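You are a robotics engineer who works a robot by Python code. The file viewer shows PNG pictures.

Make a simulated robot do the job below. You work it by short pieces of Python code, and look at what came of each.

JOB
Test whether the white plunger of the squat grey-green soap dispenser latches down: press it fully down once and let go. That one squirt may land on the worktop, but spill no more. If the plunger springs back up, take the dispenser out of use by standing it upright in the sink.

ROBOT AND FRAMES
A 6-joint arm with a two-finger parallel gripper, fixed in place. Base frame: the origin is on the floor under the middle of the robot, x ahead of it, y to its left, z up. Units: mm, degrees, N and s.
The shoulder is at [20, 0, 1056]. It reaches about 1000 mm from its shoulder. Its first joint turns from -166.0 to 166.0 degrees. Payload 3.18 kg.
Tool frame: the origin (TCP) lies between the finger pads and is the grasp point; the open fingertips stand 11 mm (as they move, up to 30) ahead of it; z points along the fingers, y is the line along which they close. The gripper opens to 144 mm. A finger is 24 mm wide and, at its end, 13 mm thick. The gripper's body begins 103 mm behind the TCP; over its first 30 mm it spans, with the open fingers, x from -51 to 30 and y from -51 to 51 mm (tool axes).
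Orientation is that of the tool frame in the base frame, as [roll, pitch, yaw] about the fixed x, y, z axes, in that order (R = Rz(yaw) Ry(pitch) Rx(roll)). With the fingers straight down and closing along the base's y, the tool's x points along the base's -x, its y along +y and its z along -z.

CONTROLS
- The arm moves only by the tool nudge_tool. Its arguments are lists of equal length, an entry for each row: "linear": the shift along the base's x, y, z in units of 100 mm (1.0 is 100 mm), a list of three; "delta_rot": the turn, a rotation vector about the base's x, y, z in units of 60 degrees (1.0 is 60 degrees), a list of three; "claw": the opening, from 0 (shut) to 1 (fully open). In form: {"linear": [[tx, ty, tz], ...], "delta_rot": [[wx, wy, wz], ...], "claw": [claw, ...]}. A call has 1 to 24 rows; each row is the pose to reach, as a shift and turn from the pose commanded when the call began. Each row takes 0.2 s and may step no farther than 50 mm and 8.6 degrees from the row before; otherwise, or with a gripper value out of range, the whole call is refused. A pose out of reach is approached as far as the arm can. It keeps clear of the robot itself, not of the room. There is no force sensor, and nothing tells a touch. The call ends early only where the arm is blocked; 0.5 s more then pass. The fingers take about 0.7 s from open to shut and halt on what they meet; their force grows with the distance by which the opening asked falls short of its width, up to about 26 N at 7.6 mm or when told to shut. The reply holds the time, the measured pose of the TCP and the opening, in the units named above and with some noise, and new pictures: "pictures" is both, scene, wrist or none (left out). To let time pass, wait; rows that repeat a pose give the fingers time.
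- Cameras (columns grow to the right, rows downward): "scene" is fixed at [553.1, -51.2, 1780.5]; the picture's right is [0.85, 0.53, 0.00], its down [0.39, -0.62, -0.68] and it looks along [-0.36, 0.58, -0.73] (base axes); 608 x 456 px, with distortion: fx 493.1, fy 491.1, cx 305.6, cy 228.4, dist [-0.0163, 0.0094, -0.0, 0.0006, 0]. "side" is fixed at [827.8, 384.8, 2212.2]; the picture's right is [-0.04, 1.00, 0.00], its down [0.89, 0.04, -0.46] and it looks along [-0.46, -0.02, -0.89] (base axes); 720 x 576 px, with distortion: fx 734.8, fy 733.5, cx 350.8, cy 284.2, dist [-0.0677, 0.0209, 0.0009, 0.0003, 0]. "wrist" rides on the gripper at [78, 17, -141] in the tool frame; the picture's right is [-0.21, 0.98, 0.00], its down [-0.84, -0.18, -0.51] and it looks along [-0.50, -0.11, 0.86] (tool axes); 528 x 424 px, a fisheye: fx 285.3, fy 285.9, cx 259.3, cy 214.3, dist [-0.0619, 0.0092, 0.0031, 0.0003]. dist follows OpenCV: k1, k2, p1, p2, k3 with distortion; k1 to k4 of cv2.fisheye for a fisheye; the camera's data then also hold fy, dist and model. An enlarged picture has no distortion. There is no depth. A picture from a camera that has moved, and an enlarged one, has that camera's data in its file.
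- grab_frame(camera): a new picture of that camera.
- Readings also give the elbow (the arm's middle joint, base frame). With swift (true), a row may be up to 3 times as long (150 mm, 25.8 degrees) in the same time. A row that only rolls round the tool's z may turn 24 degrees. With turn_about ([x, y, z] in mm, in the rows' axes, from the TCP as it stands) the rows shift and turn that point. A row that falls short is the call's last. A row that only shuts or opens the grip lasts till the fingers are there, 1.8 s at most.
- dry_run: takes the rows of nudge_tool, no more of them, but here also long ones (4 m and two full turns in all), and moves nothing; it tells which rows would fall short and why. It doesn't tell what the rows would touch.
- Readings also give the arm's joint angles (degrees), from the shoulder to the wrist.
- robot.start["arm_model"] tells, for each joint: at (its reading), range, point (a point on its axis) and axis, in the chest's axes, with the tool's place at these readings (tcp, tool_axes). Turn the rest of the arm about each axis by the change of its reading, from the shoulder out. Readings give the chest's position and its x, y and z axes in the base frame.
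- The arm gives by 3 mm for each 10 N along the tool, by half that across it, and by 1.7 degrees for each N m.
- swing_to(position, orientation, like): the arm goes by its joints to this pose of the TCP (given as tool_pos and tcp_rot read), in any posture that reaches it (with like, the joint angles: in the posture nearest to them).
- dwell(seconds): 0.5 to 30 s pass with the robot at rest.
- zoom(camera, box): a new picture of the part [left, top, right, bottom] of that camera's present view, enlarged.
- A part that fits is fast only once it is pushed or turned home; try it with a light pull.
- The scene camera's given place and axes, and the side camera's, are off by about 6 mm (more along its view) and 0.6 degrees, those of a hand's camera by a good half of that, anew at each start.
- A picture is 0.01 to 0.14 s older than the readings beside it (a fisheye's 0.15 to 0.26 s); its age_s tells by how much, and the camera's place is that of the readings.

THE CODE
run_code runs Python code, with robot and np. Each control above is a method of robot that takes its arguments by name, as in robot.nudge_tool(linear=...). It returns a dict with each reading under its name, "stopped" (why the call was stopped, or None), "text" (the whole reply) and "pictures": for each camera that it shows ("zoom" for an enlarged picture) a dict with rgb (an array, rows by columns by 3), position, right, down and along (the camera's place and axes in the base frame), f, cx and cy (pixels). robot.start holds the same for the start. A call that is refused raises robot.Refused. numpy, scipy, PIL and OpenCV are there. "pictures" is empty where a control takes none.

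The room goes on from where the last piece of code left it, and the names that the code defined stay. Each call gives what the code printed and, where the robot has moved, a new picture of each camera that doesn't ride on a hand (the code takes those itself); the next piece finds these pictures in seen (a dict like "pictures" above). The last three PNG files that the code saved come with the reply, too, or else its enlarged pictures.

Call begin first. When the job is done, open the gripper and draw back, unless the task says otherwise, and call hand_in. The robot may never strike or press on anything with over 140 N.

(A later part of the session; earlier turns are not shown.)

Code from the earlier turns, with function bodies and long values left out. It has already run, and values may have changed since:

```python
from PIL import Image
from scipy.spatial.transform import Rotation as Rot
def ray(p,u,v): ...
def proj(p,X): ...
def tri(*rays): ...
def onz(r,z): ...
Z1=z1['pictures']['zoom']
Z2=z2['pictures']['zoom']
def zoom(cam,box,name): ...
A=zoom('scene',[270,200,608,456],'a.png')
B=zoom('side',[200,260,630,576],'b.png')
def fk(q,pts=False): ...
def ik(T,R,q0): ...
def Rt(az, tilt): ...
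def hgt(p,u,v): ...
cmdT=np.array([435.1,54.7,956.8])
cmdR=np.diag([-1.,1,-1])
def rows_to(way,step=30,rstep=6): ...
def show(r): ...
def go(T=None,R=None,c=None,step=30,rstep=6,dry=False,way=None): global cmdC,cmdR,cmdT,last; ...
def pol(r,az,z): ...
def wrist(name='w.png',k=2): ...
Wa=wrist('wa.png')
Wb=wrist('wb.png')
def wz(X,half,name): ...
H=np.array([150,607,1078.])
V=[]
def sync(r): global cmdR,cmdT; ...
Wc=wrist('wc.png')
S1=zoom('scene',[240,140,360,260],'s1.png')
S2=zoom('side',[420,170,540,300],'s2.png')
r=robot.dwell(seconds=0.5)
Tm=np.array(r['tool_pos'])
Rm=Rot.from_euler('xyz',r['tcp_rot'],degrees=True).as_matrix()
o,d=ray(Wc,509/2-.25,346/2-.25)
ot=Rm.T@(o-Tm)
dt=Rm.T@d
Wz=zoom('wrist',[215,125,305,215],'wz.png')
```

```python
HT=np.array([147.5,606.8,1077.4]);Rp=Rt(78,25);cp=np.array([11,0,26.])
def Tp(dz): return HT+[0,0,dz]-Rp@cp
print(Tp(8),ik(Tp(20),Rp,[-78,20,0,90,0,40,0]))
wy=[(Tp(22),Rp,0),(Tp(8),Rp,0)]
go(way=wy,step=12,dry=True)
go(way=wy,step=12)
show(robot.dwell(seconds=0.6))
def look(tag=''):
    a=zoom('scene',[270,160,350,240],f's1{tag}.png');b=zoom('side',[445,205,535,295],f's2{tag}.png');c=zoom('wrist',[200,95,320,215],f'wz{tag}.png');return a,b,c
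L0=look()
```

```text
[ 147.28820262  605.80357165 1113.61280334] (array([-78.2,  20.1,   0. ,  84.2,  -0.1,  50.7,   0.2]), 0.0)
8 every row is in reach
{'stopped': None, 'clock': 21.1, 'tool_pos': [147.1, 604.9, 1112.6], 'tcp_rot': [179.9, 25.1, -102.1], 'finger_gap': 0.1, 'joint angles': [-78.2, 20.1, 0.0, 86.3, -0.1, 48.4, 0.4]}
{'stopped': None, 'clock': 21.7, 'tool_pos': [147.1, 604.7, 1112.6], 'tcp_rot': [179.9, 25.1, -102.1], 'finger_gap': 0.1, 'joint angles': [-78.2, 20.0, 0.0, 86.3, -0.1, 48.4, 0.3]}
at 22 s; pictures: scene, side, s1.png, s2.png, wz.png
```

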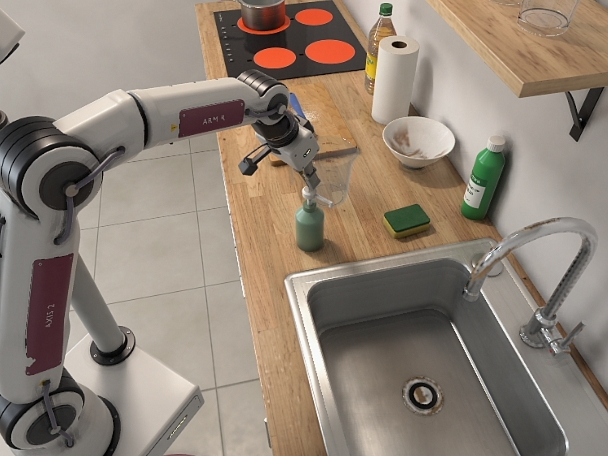

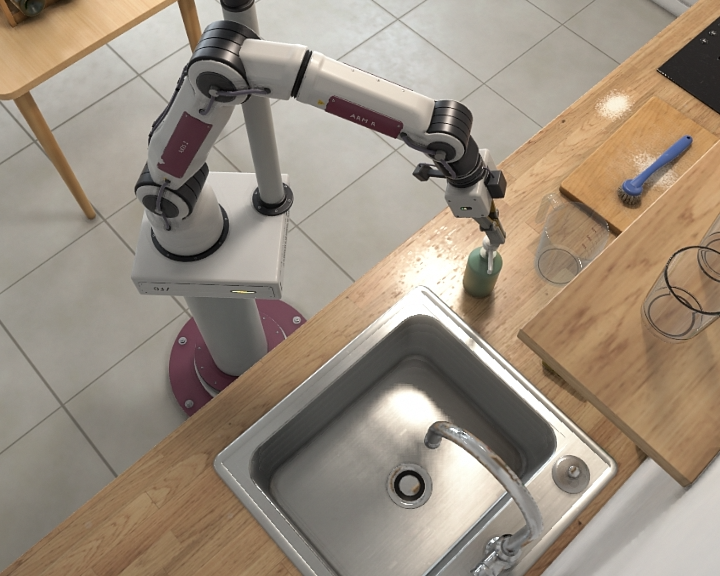

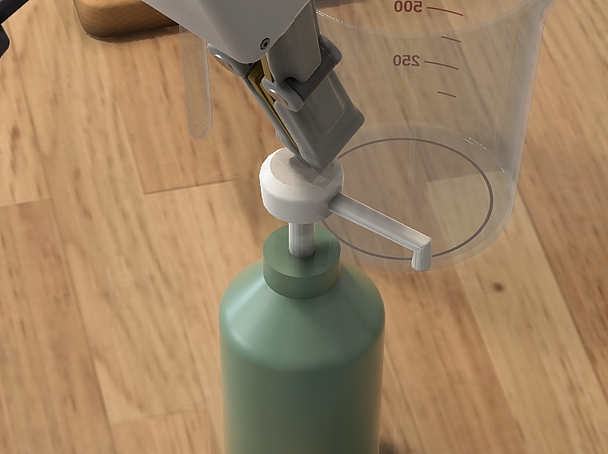

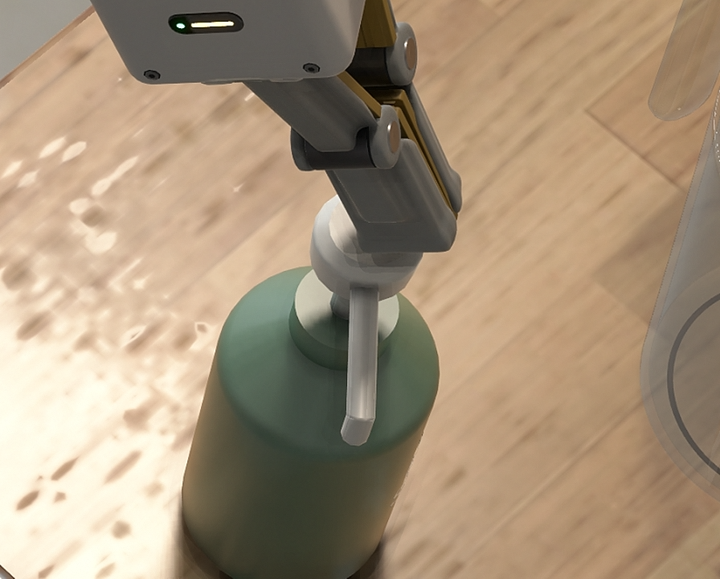

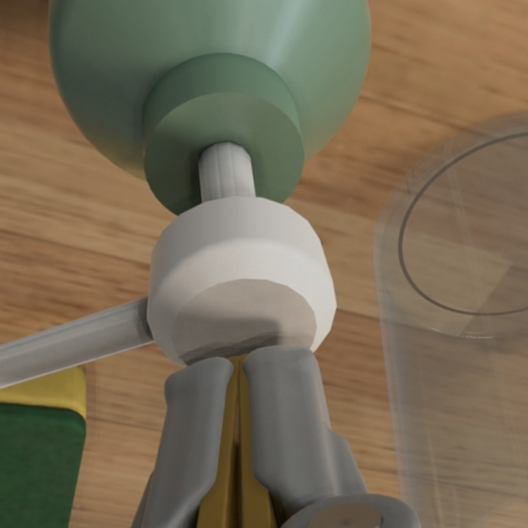

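```python
def press(dz,step=3):
    go(Tp(dz)+[0.2,0.8,0],step=step);r=robot.dwell(seconds=0.5);print('cmd',cmdT.round(1),'meas',r['tool_pos'],r['tcp_rot'])
press(0);La=look()
press(-12);Lb=look()
Image.fromarray(np.hstack([L0[0]['rgb'][:,180:480],La[0]['rgb'][:,180:480],Lb[0]['rgb'][:,180:480]])).save('s1.png')
```

```text
{'stopped': None, 'clock': 22.6, 'tool_pos': [146.9, 605.5, 1106.3], 'tcp_rot': [179.9, 25.3, -102.2], 'finger_gap': 0.1, 'joint angles': [-78.2, 20.4, 0.0, 87.0, -0.1, 47.3, 0.3]}
cmd [ 147.5  606.6 1105.6] meas [146.9, 605.4, 1106.2] [179.9, 25.3, -102.2]
{'stopped': None, 'clock': 24.7, 'tool_pos': [146.2, 604.8, 1099.1], 'tcp_rot': [179.9, 25.5, -102.2], 'finger_gap': 0.1, 'joint angles': [-78.1, 20.5, 0.0, 88.3, -0.1, 45.6, 0.3]}
cmd [ 147.5  606.6 1093.6] meas [146.2, 604.8, 1098.9] [179.9, 25.5, -102.2]
at 26 s; pictures: scene, side, s2.png, wz.png, s1.png
```

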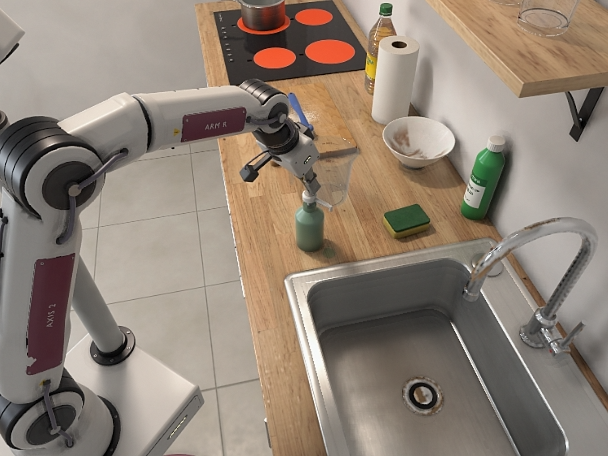

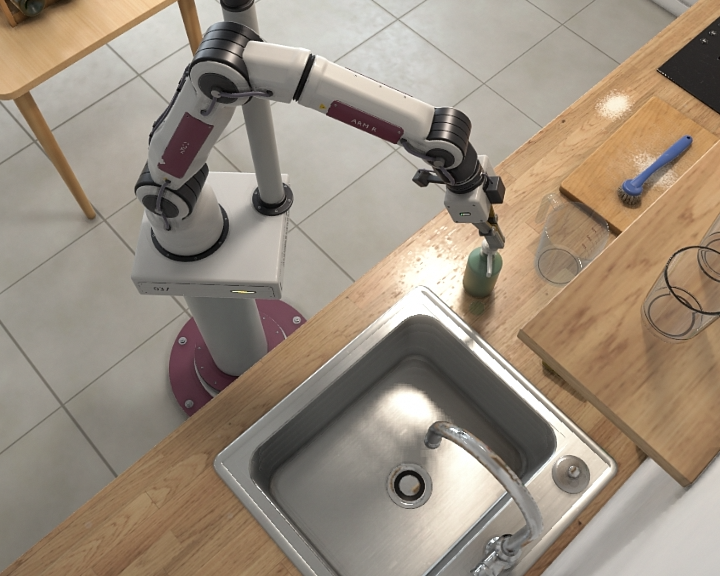

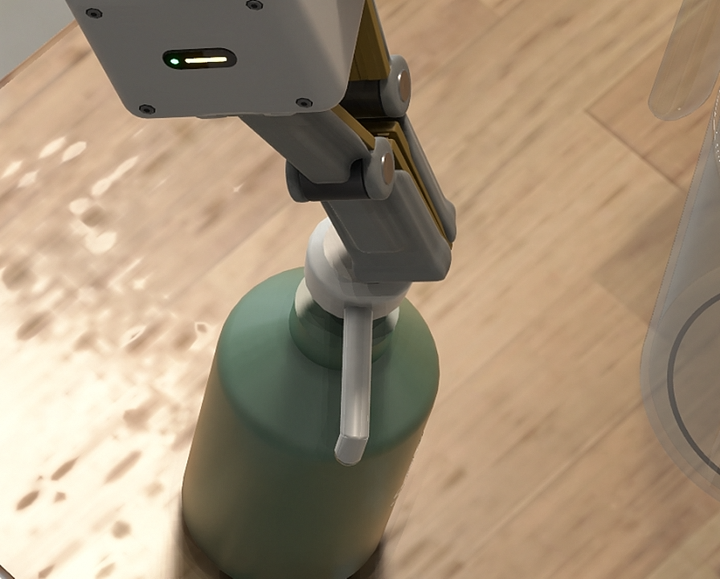

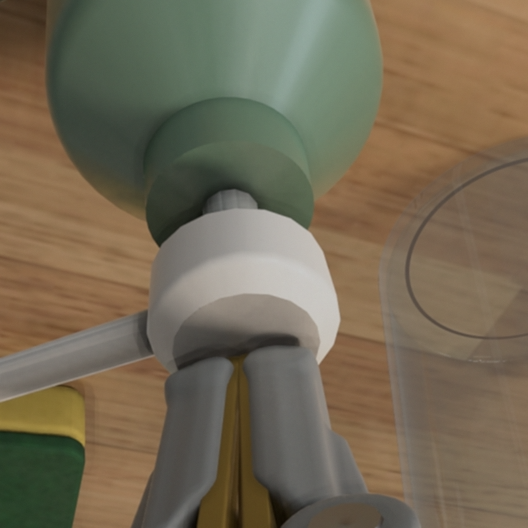

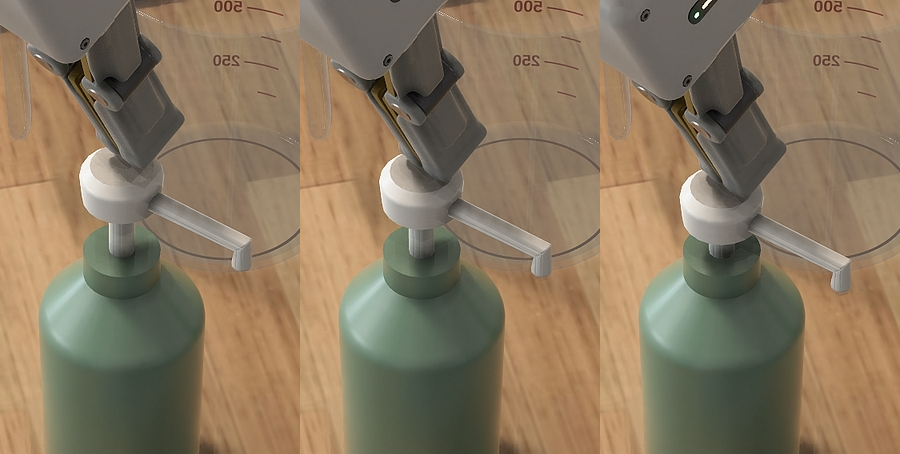

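```python
def press(dz,step=3,off=(0.8,1.6,0)):
    go(Tp(dz)+off,step=step);r=robot.dwell(seconds=0.5);print('cmd',cmdT.round(1),'meas',r['tool_pos'],r['tcp_rot']);return r
press(-19);Lc=look()
r=press(-25);Ld=look()
Image.fromarray(np.hstack([L[0]['rgb'][:,180:480] for L in (Lb,Lc,Ld)])).save('s1.png')
```

```text
{'stopped': None, 'clock': 26.6, 'tool_pos': [147.9, 605.9, 1096.1], 'tcp_rot': [179.8, 25.7, -102.2], 'finger_gap': 0.1, 'joint angles': [-78.1, 20.6, 0.0, 88.6, 0.1, 45.1, 0.2]}
cmd [ 148.1  607.4 1086.6] meas [147.9, 605.9, 1096.1] [179.8, 25.8, -102.2]
{'stopped': None, 'clock': 28.3, 'tool_pos': [147.9, 606.2, 1096.0], 'tcp_rot': [179.9, 26.0, -102.2], 'finger_gap': 0.1, 'joint angles': [-78.1, 20.6, 0.0, 88.9, 0.1, 44.6, 0.2]}
cmd [ 148.1  607.4 1080.6] meas [147.8, 606.0, 1096.0] [-180.0, 26.0, -102.2]
at 29 s; pictures: scene, side, s2.png, wz.png, s1.png
```

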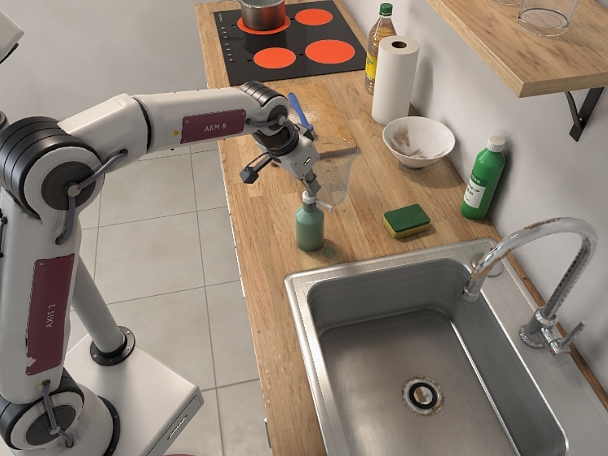

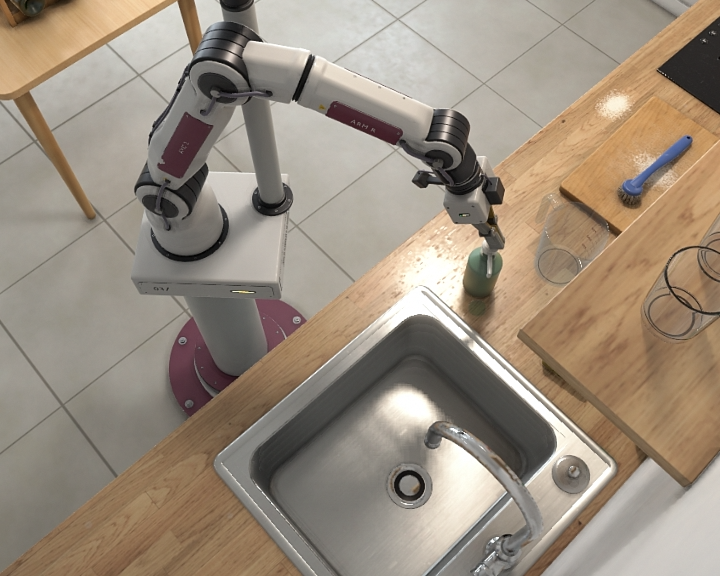

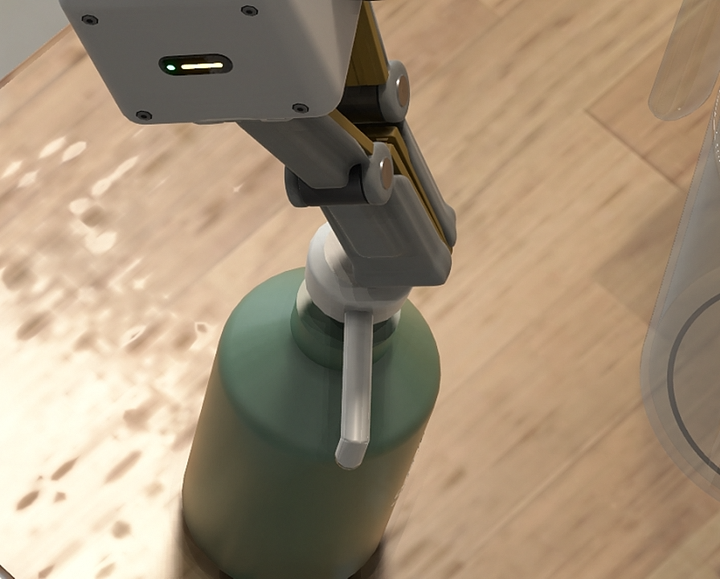

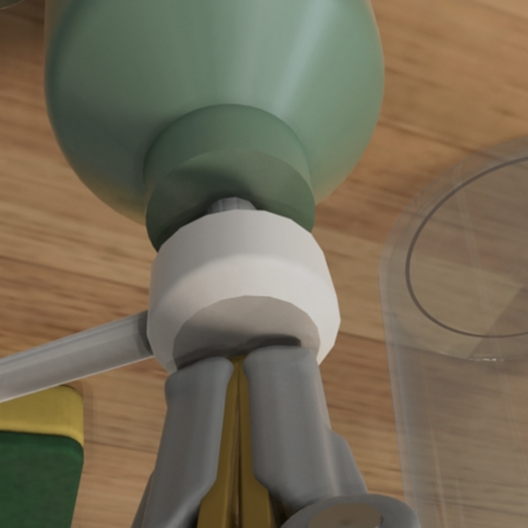

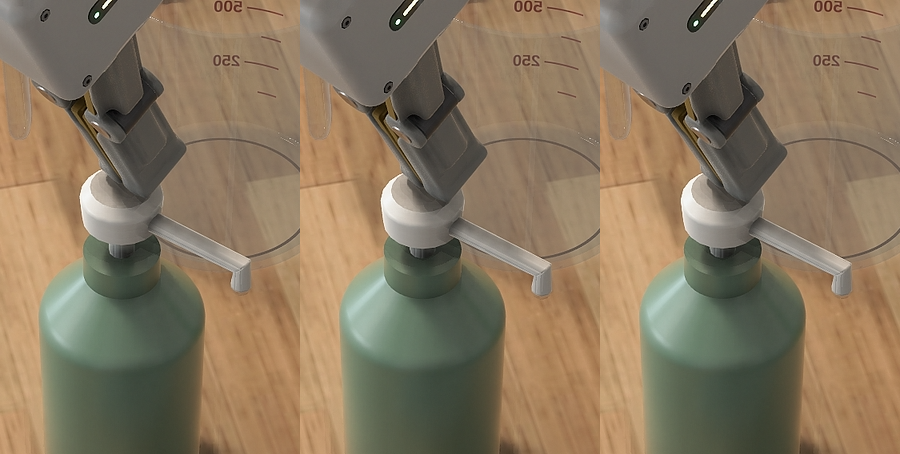

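```python
go(Tp(-8)+[0.5,1,0],step=4)
go(Tp(25),step=5)
robot.dwell(seconds=1.0);Le=look()
robot.dwell(seconds=4.0);Lf=look()
Image.fromarray(np.hstack([L[0]['rgb'][:,180:480] for L in (L0,Ld,Le,Lf)])).save('s1.png')
```

```text
{'stopped': None, 'clock': 30.1, 'tool_pos': [147.2, 605.6, 1101.2], 'tcp_rot': [180.0, 25.5, -102.2], 'finger_gap': 0.1, 'joint angles': [-78.1, 20.6, 0.0, 87.9, 0.0, 46.2, 0.3]}
{'stopped': None, 'clock': 32.0, 'tool_pos': [146.3, 605.8, 1129.9], 'tcp_rot': [179.9, 25.2, -102.2], 'finger_gap': 0.1, 'joint angles': [-78.2, 19.8, 0.0, 83.9, -0.1, 51.1, 0.4]}
at 37 s; pictures: scene, side, s2.png, wz.png, s1.png
```

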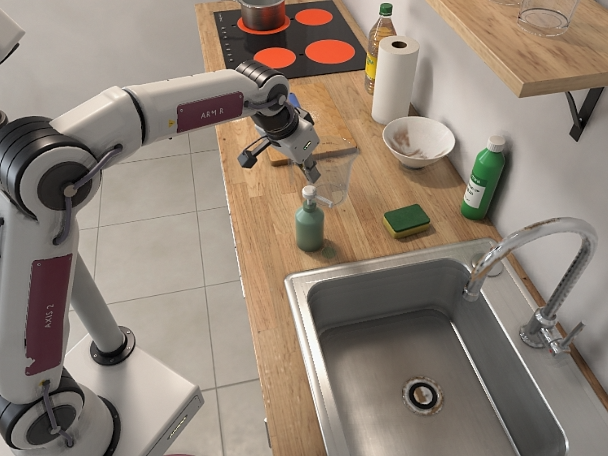

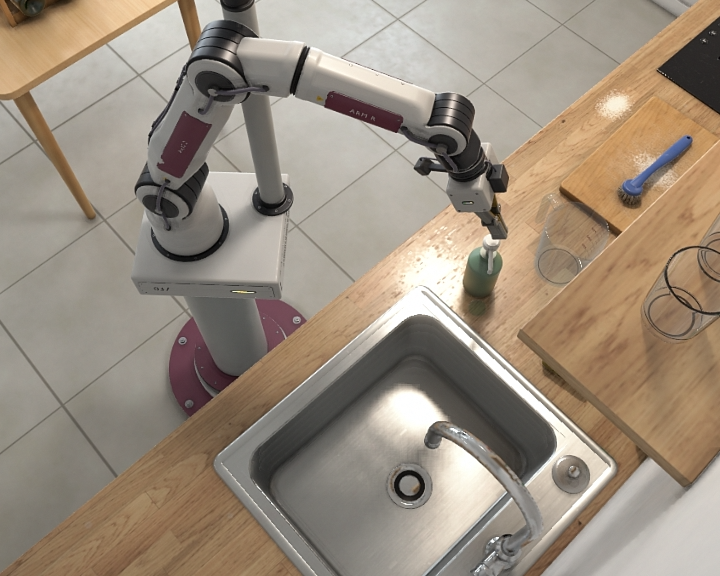

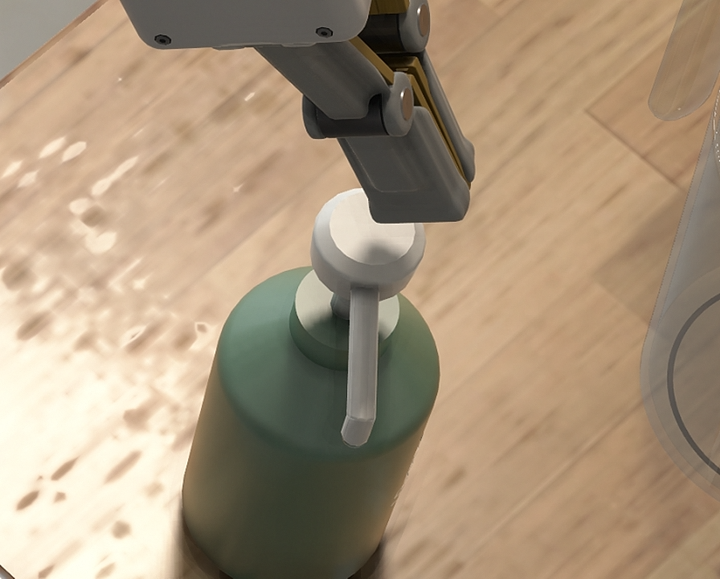

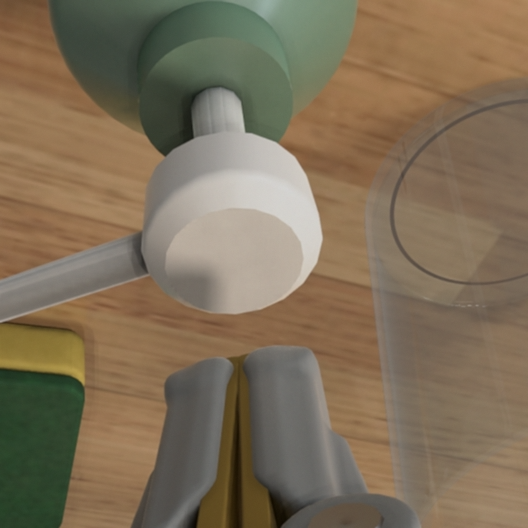

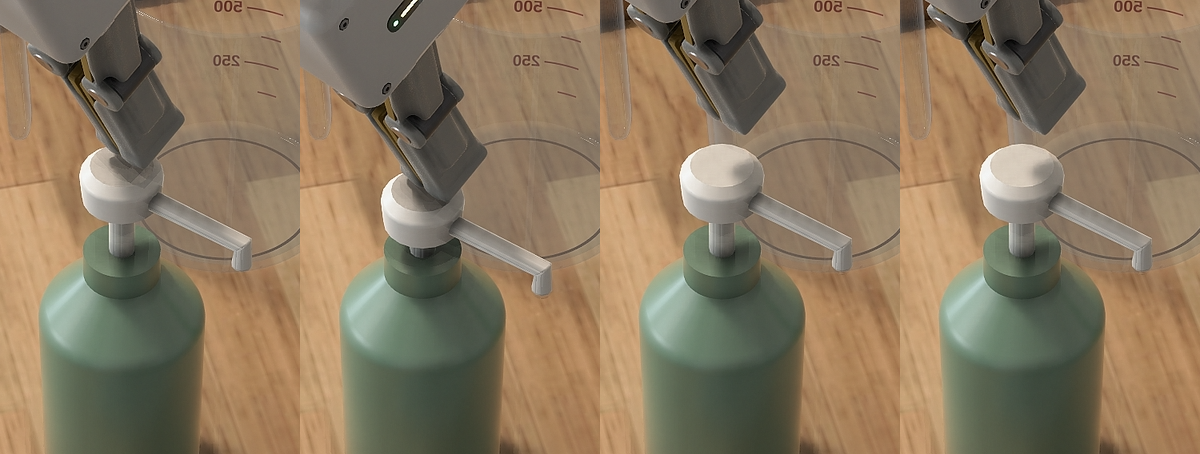

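```python
print('knot',tri(ray(V[1],68,191),ray(V[2],502,91)))
Rg=Rt(78,40);G=np.array([147.6,606.8,978.]);zg=Rg[:,2]
pre=G-zg*130
print(pre,ik(pre,Rg,[-78,20,0,90,0,40,0]))
wy=[(pol(540,78,1140),Rt(78,32),0)]
go(way=wy,step=20)
go(c=1.0)
go(pre,Rg,dry=True)
go(pre,Rg,step=20)
robot.dwell(seconds=0.5)
Wd=wrist('wd.png')
S1=zoom('scene',[210,140,380,280],'s1.png');S2=zoom('side',[400,170,550,320],'s2.png')
print(proj(Wd,G)*2,proj(Wd,HT)*2)
```

```text
knot (array([165.9, 742.4, 909. ]), [0.4, 0.4])
[ 130.22640236  525.06364943 1077.58577761] (array([-78.2,   4.6,   0. , 121. ,  -0.6,  14.5,   0.7]), 0.0)
{'stopped': None, 'clock': 38.5, 'tool_pos': [131.5, 526.4, 1140.4], 'tcp_rot': [180.0, 32.3, -102.2], 'finger_gap': 0.1, 'joint angles': [-78.0, 4.4, 0.0, 105.8, -0.2, 37.6, 0.3]}
{'stopped': None, 'clock': 39.8, 'tool_pos': [131.8, 526.1, 1140.3], 'tcp_rot': [180.0, 32.2, -102.2], 'finger_gap': 143.8, 'joint angles': [-78.0, 4.4, 0.0, 105.8, -0.1, 37.6, 0.2]}
3 every row is in reach
{'stopped': None, 'clock': 41.2, 'tool_pos': [130.9, 525.3, 1078.7], 'tcp_rot': [179.6, 40.0, -102.3], 'finger_gap': 143.8, 'joint angles': [-77.9, 4.3, 0.0, 121.1, 0.8, 14.6, -0.5]}
[517.80855414 288.80344747] [550.76842924 483.81252245]
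at 42 s; pictures: scene, side, wd.png, s1.png, s2.png
```

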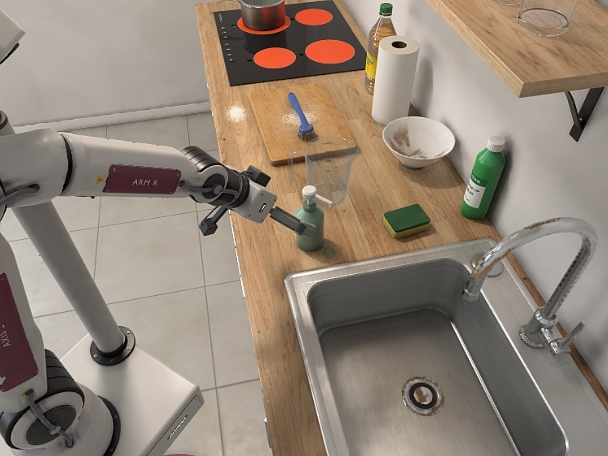

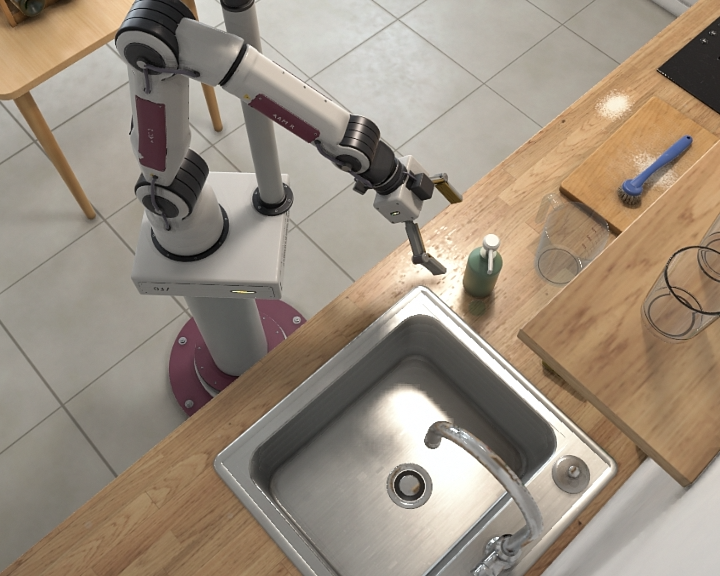

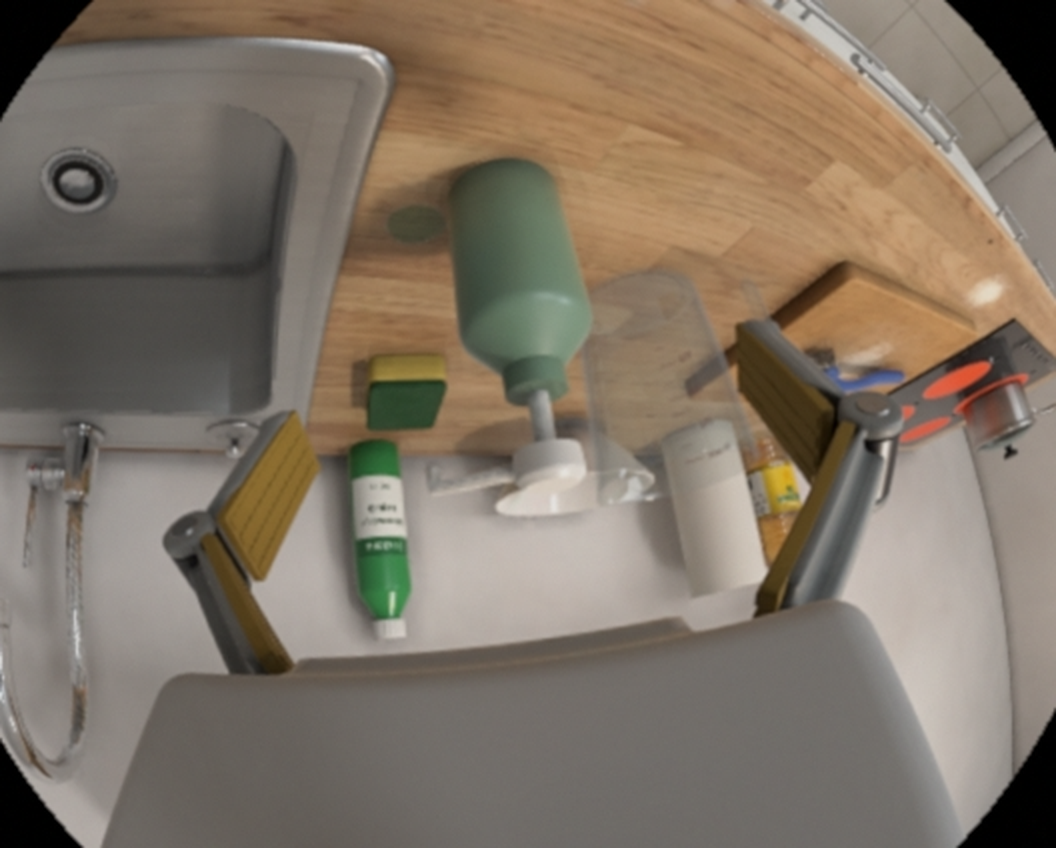

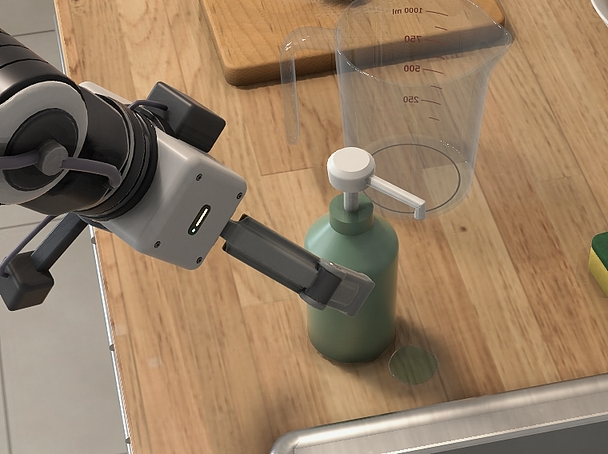

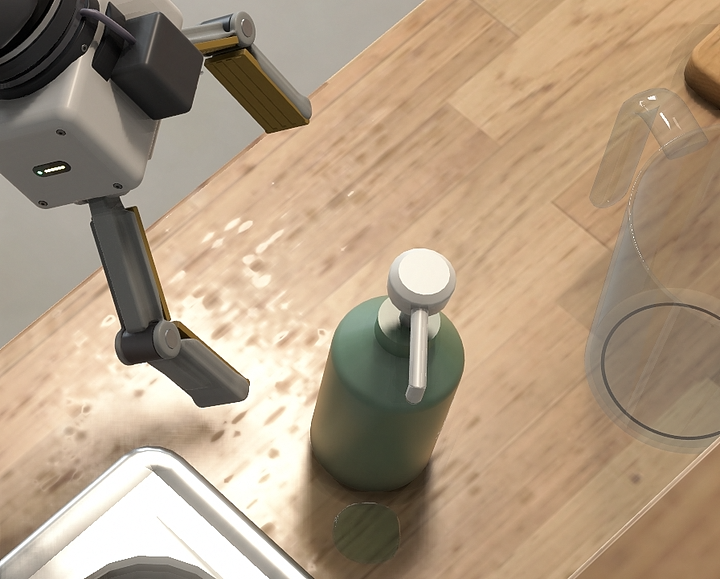

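```python
go(G-zg*45,step=12)
r=robot.dwell(seconds=0.5)
Wd=wrist('wd.png')
S1=zoom('scene',[230,140,370,270],'s1.png');S2=zoom('side',[410,180,550,320],'s2.png')
Tm=np.array(r['tool_pos']);Rm=Rot.from_euler('xyz',r['tcp_rot'],degrees=True).as_matrix()
print('head in tool',Rm.T@(HT-Tm))
from PIL import ImageDraw
bias=np.array([2.4,0,5.7])
for P,n in((S1,'s1.png'),(S2,'s2.png')):
    im=Image.fromarray(P['rgb']);d=ImageDraw.Draw(im)
    pts=[tuple(proj(P,Tm+bias+Rm@np.array([x,y,-103.]))) for x,y in((-51,-51),(-51,51),(30,51),(30,-51),(-51,-51))]
    d.line(pts,fill='red');im.save(n)
```

```text
{'stopped': None, 'clock': 43.9, 'tool_pos': [141.6, 578.7, 1012.1], 'tcp_rot': [179.6, 40.0, -102.4], 'finger_gap': 143.8, 'joint angles': [-78.1, 16.8, 0.0, 117.0, 1.1, 6.2, -0.7]}
head in tool [-63.92796133   0.42925633 -31.79514899]
at 44 s; pictures: scene, side, wd.png, s1.png, s2.png
```

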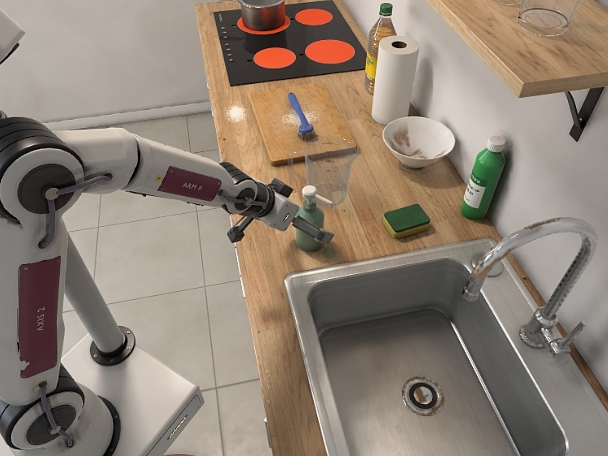

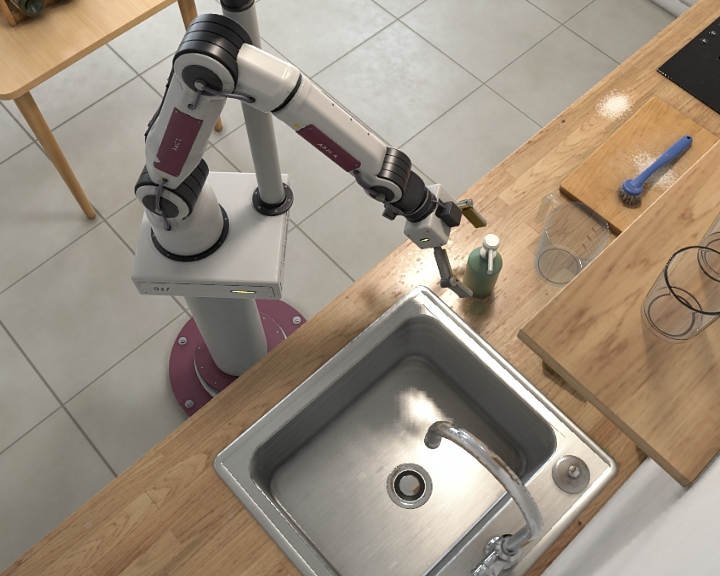

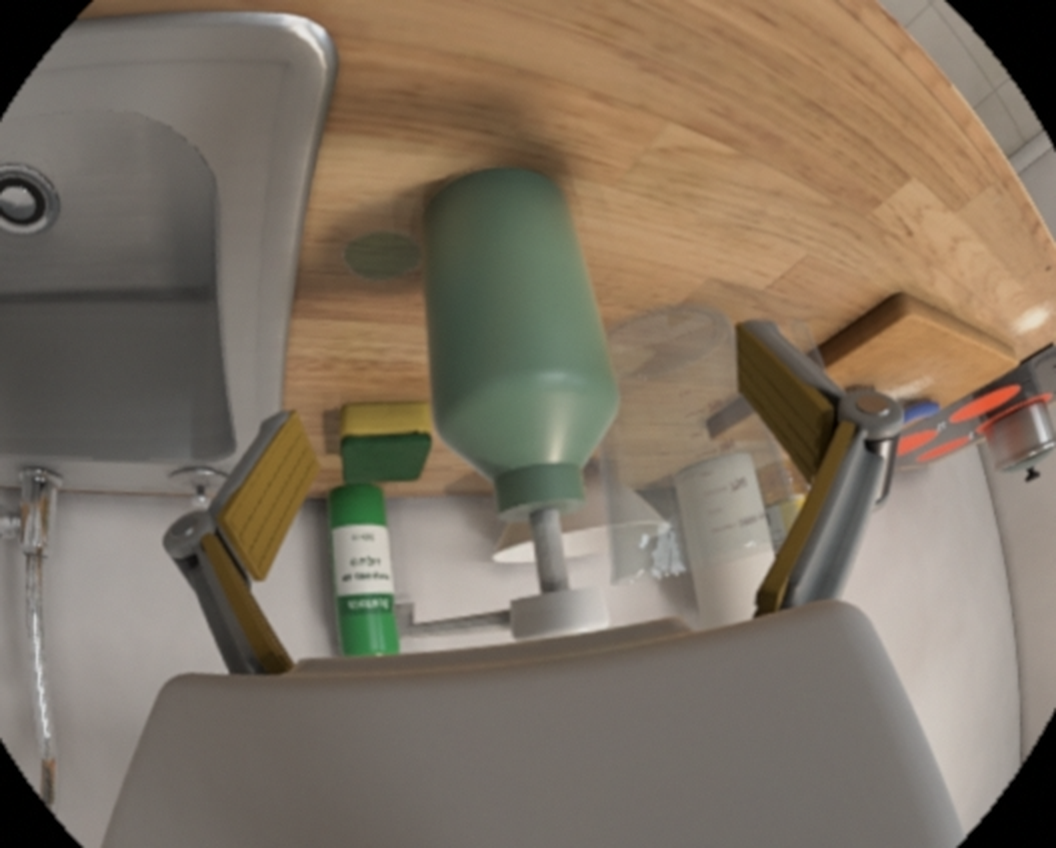

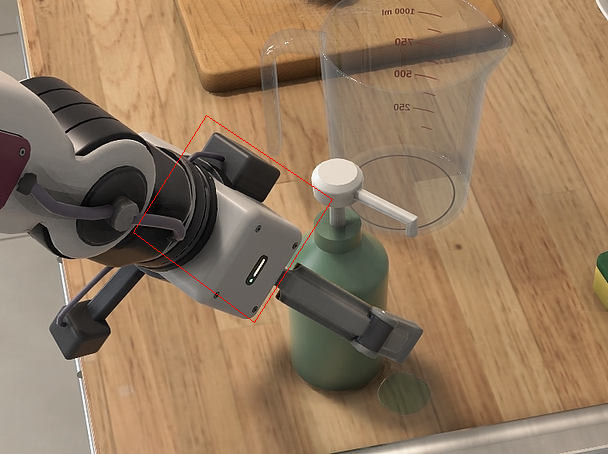

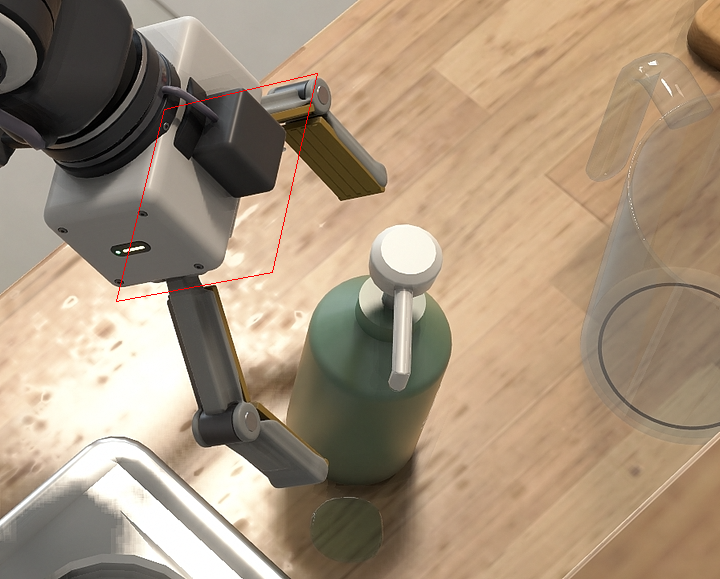

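```python
G=np.array([147.4,606.5,979.])
go(G,step=9)
r=robot.dwell(seconds=0.5)
Wd=wrist('wd.png')
S1=zoom('scene',[230,140,370,270],'s1.png');S2=zoom('side',[410,180,550,320],'s2.png')
```

```text
{'stopped': None, 'clock': 45.9, 'tool_pos': [148.1, 606.7, 979.5], 'tcp_rot': [179.6, 40.0, -102.5], 'finger_gap': 143.8, 'joint angles': [-78.0, 23.3, 0.0, 113.6, 2.7, 3.2, -2.4]}
at 46 s; pictures: scene, side, wd.png, s1.png, s2.png
```

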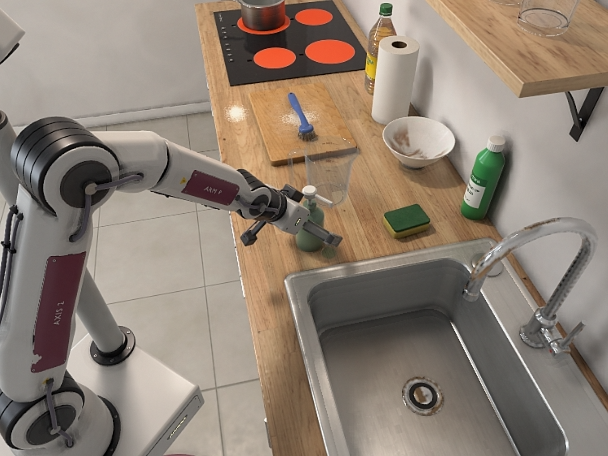

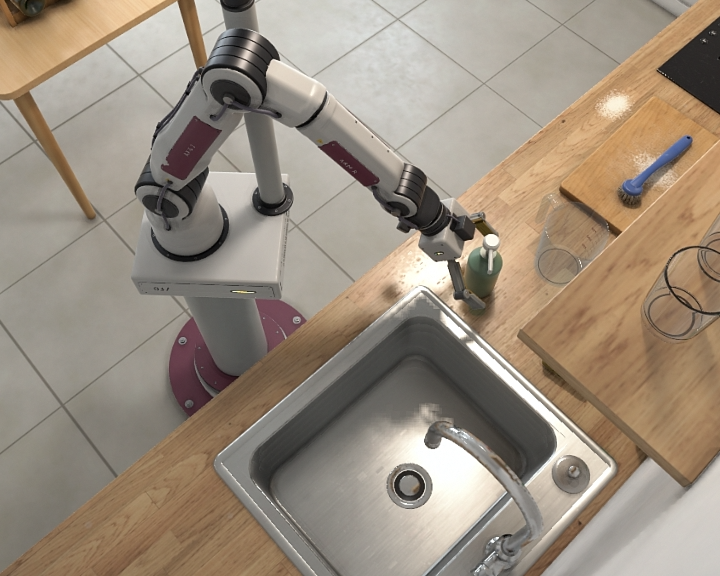

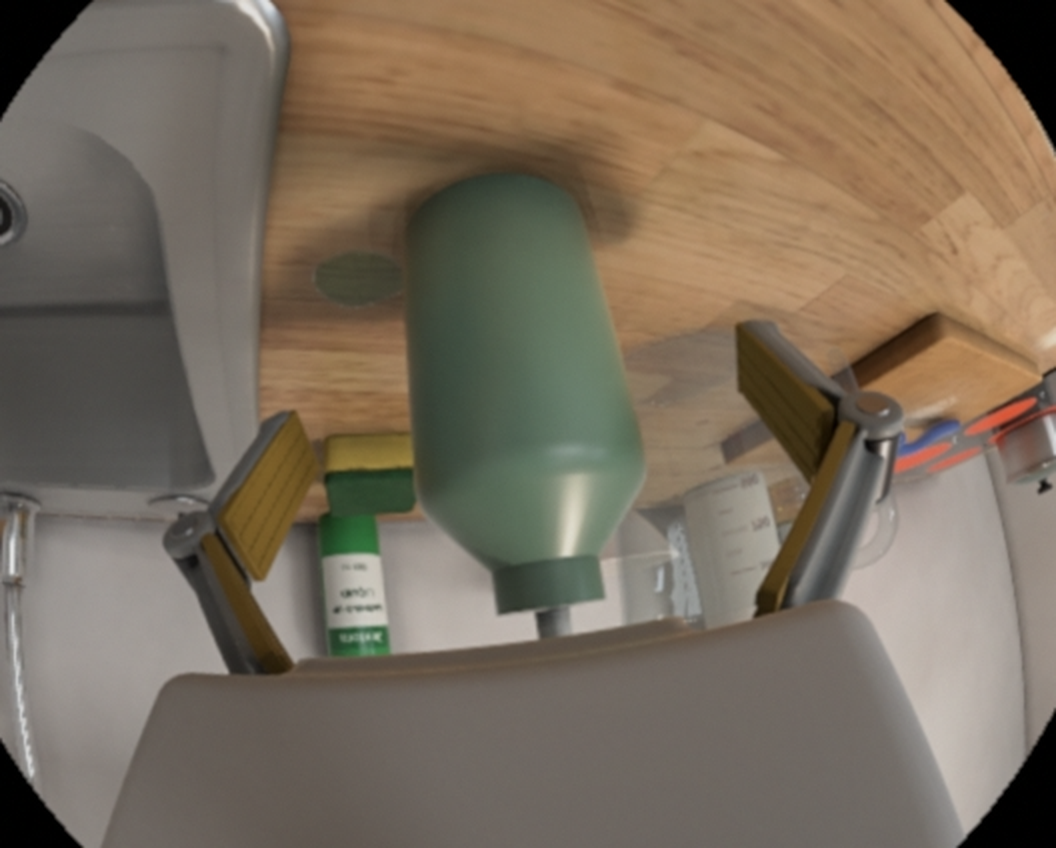

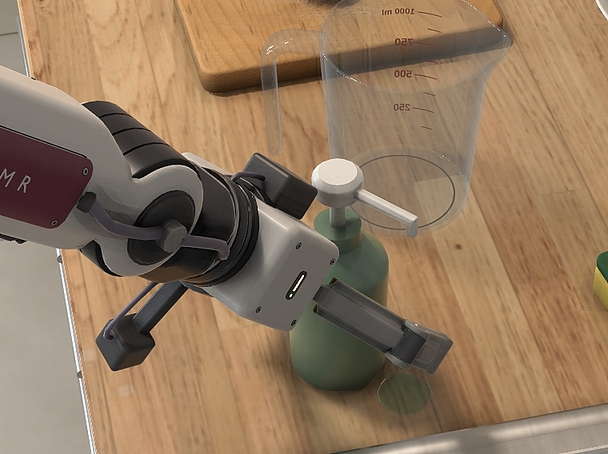

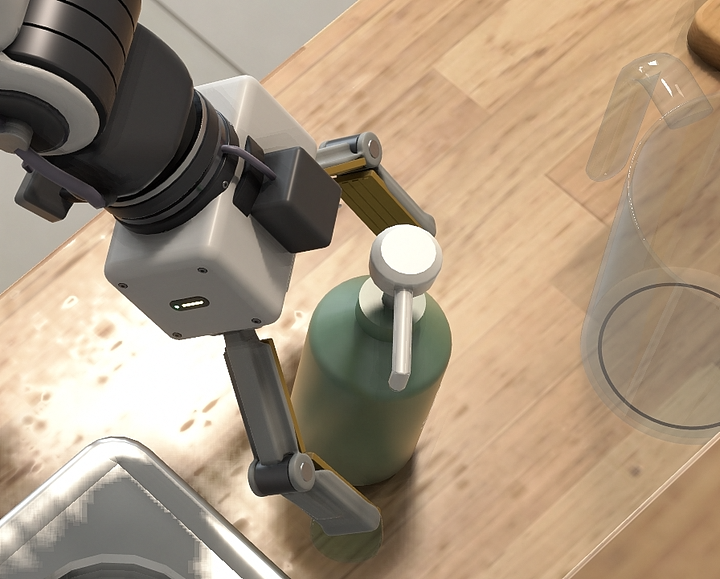

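```python
go(way=[(cmdT,cmdR,c) for c in (0.75,0.56)])
go(way=[(cmdT,cmdR,c) for c in (0.52,0.49,0.46,0.43,0.38,0.3,0.0)])
r=robot.dwell(seconds=0.6);show(r)
Wg0=wrist('wd0.png')
go(G+[0,0,20],step=5)
r=robot.dwell(seconds=0.6);show(r)
Wg=wrist('wd.png')
S1=zoom('scene',[230,140,370,270],'s1.png');S2=zoom('side',[410,180,550,320],'s2.png')
```

```text
{'stopped': None, 'clock': 47.5, 'tool_pos': [148.1, 606.8, 979.3], 'tcp_rot': [179.6, 39.9, -102.4], 'finger_gap': 80.4, 'joint angles': [-78.0, 23.3, 0.0, 113.6, 2.7, 3.1, -2.4]}
{'stopped': None, 'clock': 49.9, 'tool_pos': [147.8, 606.8, 979.6], 'tcp_rot': [179.6, 39.9, -102.4], 'finger_gap': 63.7, 'joint angles': [-78.0, 23.3, 0.0, 113.6, 2.7, 3.1, -2.3]}
{'stopped': None, 'clock': 50.5, 'tool_pos': [147.8, 606.8, 979.6], 'tcp_rot': [179.6, 39.9, -102.4], 'finger_gap': 63.7, 'joint angles': [-78.0, 23.3, 0.0, 113.6, 2.7, 3.1, -2.3]}
{'stopped': None, 'clock': 51.8, 'tool_pos': [147.5, 606.8, 999.6], 'tcp_rot': [179.5, 39.9, -102.4], 'finger_gap': 63.7, 'joint angles': [-78.0, 21.6, 0.0, 112.3, 1.9, 6.2, -1.6]}
{'stopped': None, 'clock': 52.4, 'tool_pos': [147.4, 606.9, 999.8], 'tcp_rot': [179.6, 40.0, -102.4], 'finger_gap': 63.7, 'joint angles': [-78.0, 21.5, 0.0, 112.3, 1.9, 6.2, -1.7]}
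at 52 s; pictures: scene, side, wd.png, s1.png, s2.png
```

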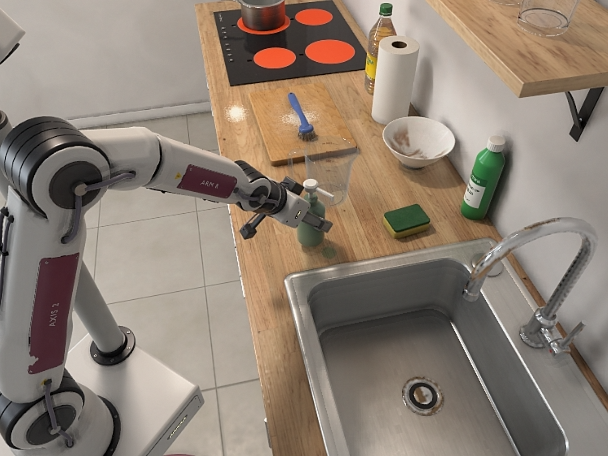

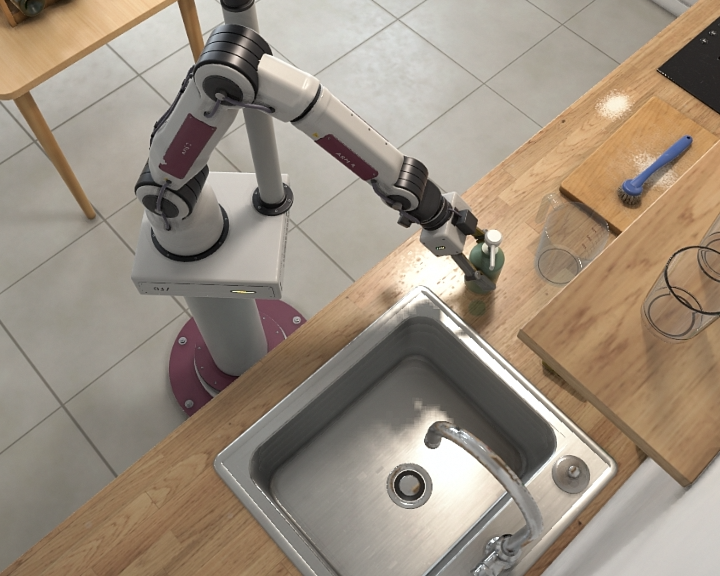

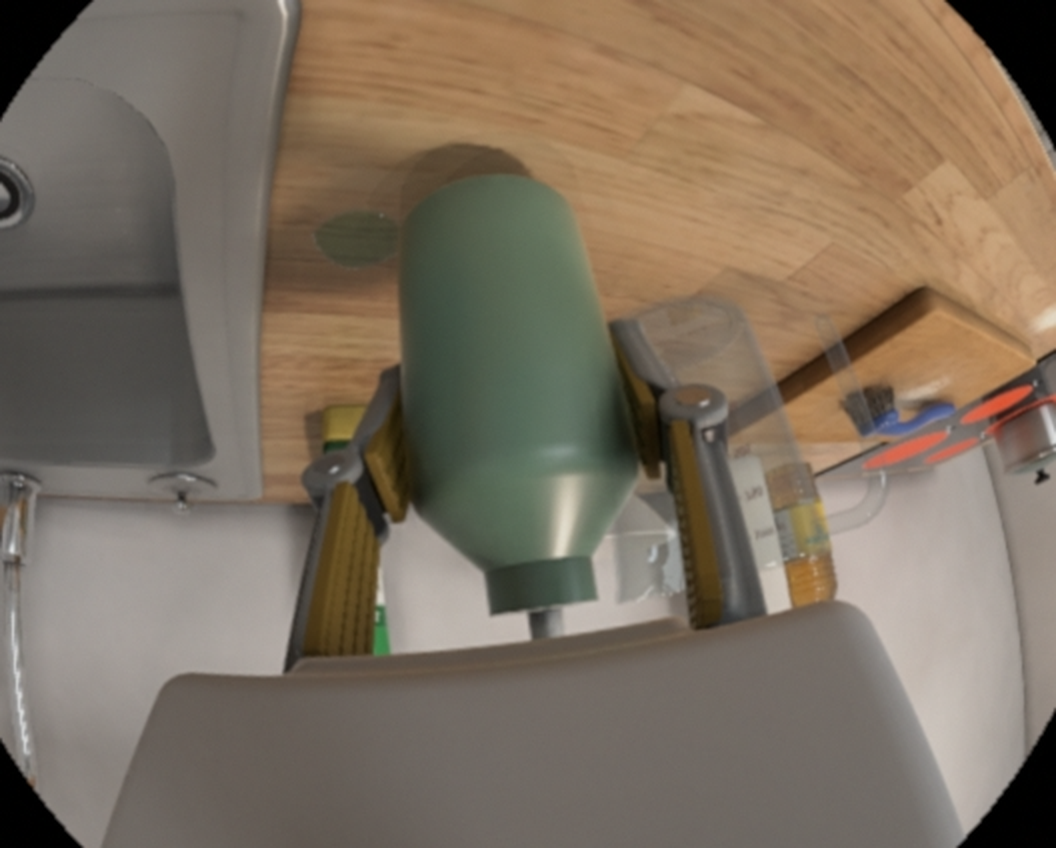

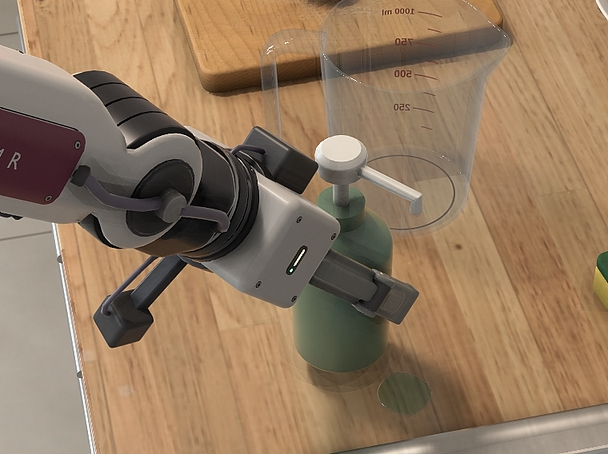

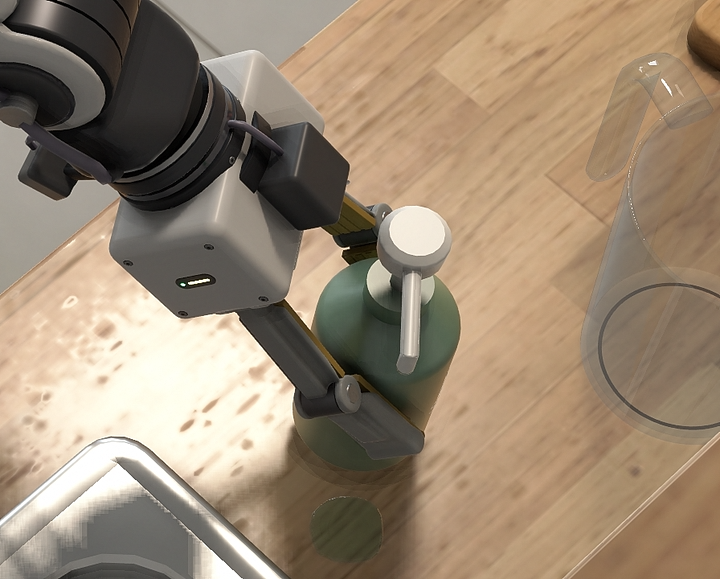

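```python
wy=[(G+[0,0,45],Rg,0)]
for f in np.linspace(0,1,6)[1:]:
    a=78.1+(53.5-78.1)*f;rr=620+(700-620)*f
    wy.append((pol(rr,a,1024),Rt(78+(53.5-78.1)*f,40),0))
go(way=wy,step=20,dry=True)
go(way=wy,step=20)
r=robot.dwell(seconds=0.6);show(r)
Wh=wrist('wd.png')
S1=zoom('scene',[270,190,560,430],'s1.png');S2=zoom('side',[330,280,600,520],'s2.png')
go(cmdT*[1,1,0]+[0,0,805],step=20,dry=True)
```

```text
19 every row is in reach
{'stopped': None, 'clock': 56.8, 'tool_pos': [436.1, 562.9, 1023.7], 'tcp_rot': [179.6, 40.1, -126.9], 'finger_gap': 63.7, 'joint angles': [-53.4, 29.3, 0.0, 93.9, 0.6, 16.7, -0.3]}
{'stopped': None, 'clock': 57.4, 'tool_pos': [436.1, 562.8, 1023.5], 'tcp_rot': [179.6, 40.1, -126.9], 'finger_gap': 63.7, 'joint angles': [-53.4, 29.3, 0.0, 93.9, 0.5, 16.7, -0.2]}
11 every row is in reach
at 57 s; pictures: scene, side, wd.png, s1.png, s2.png
```

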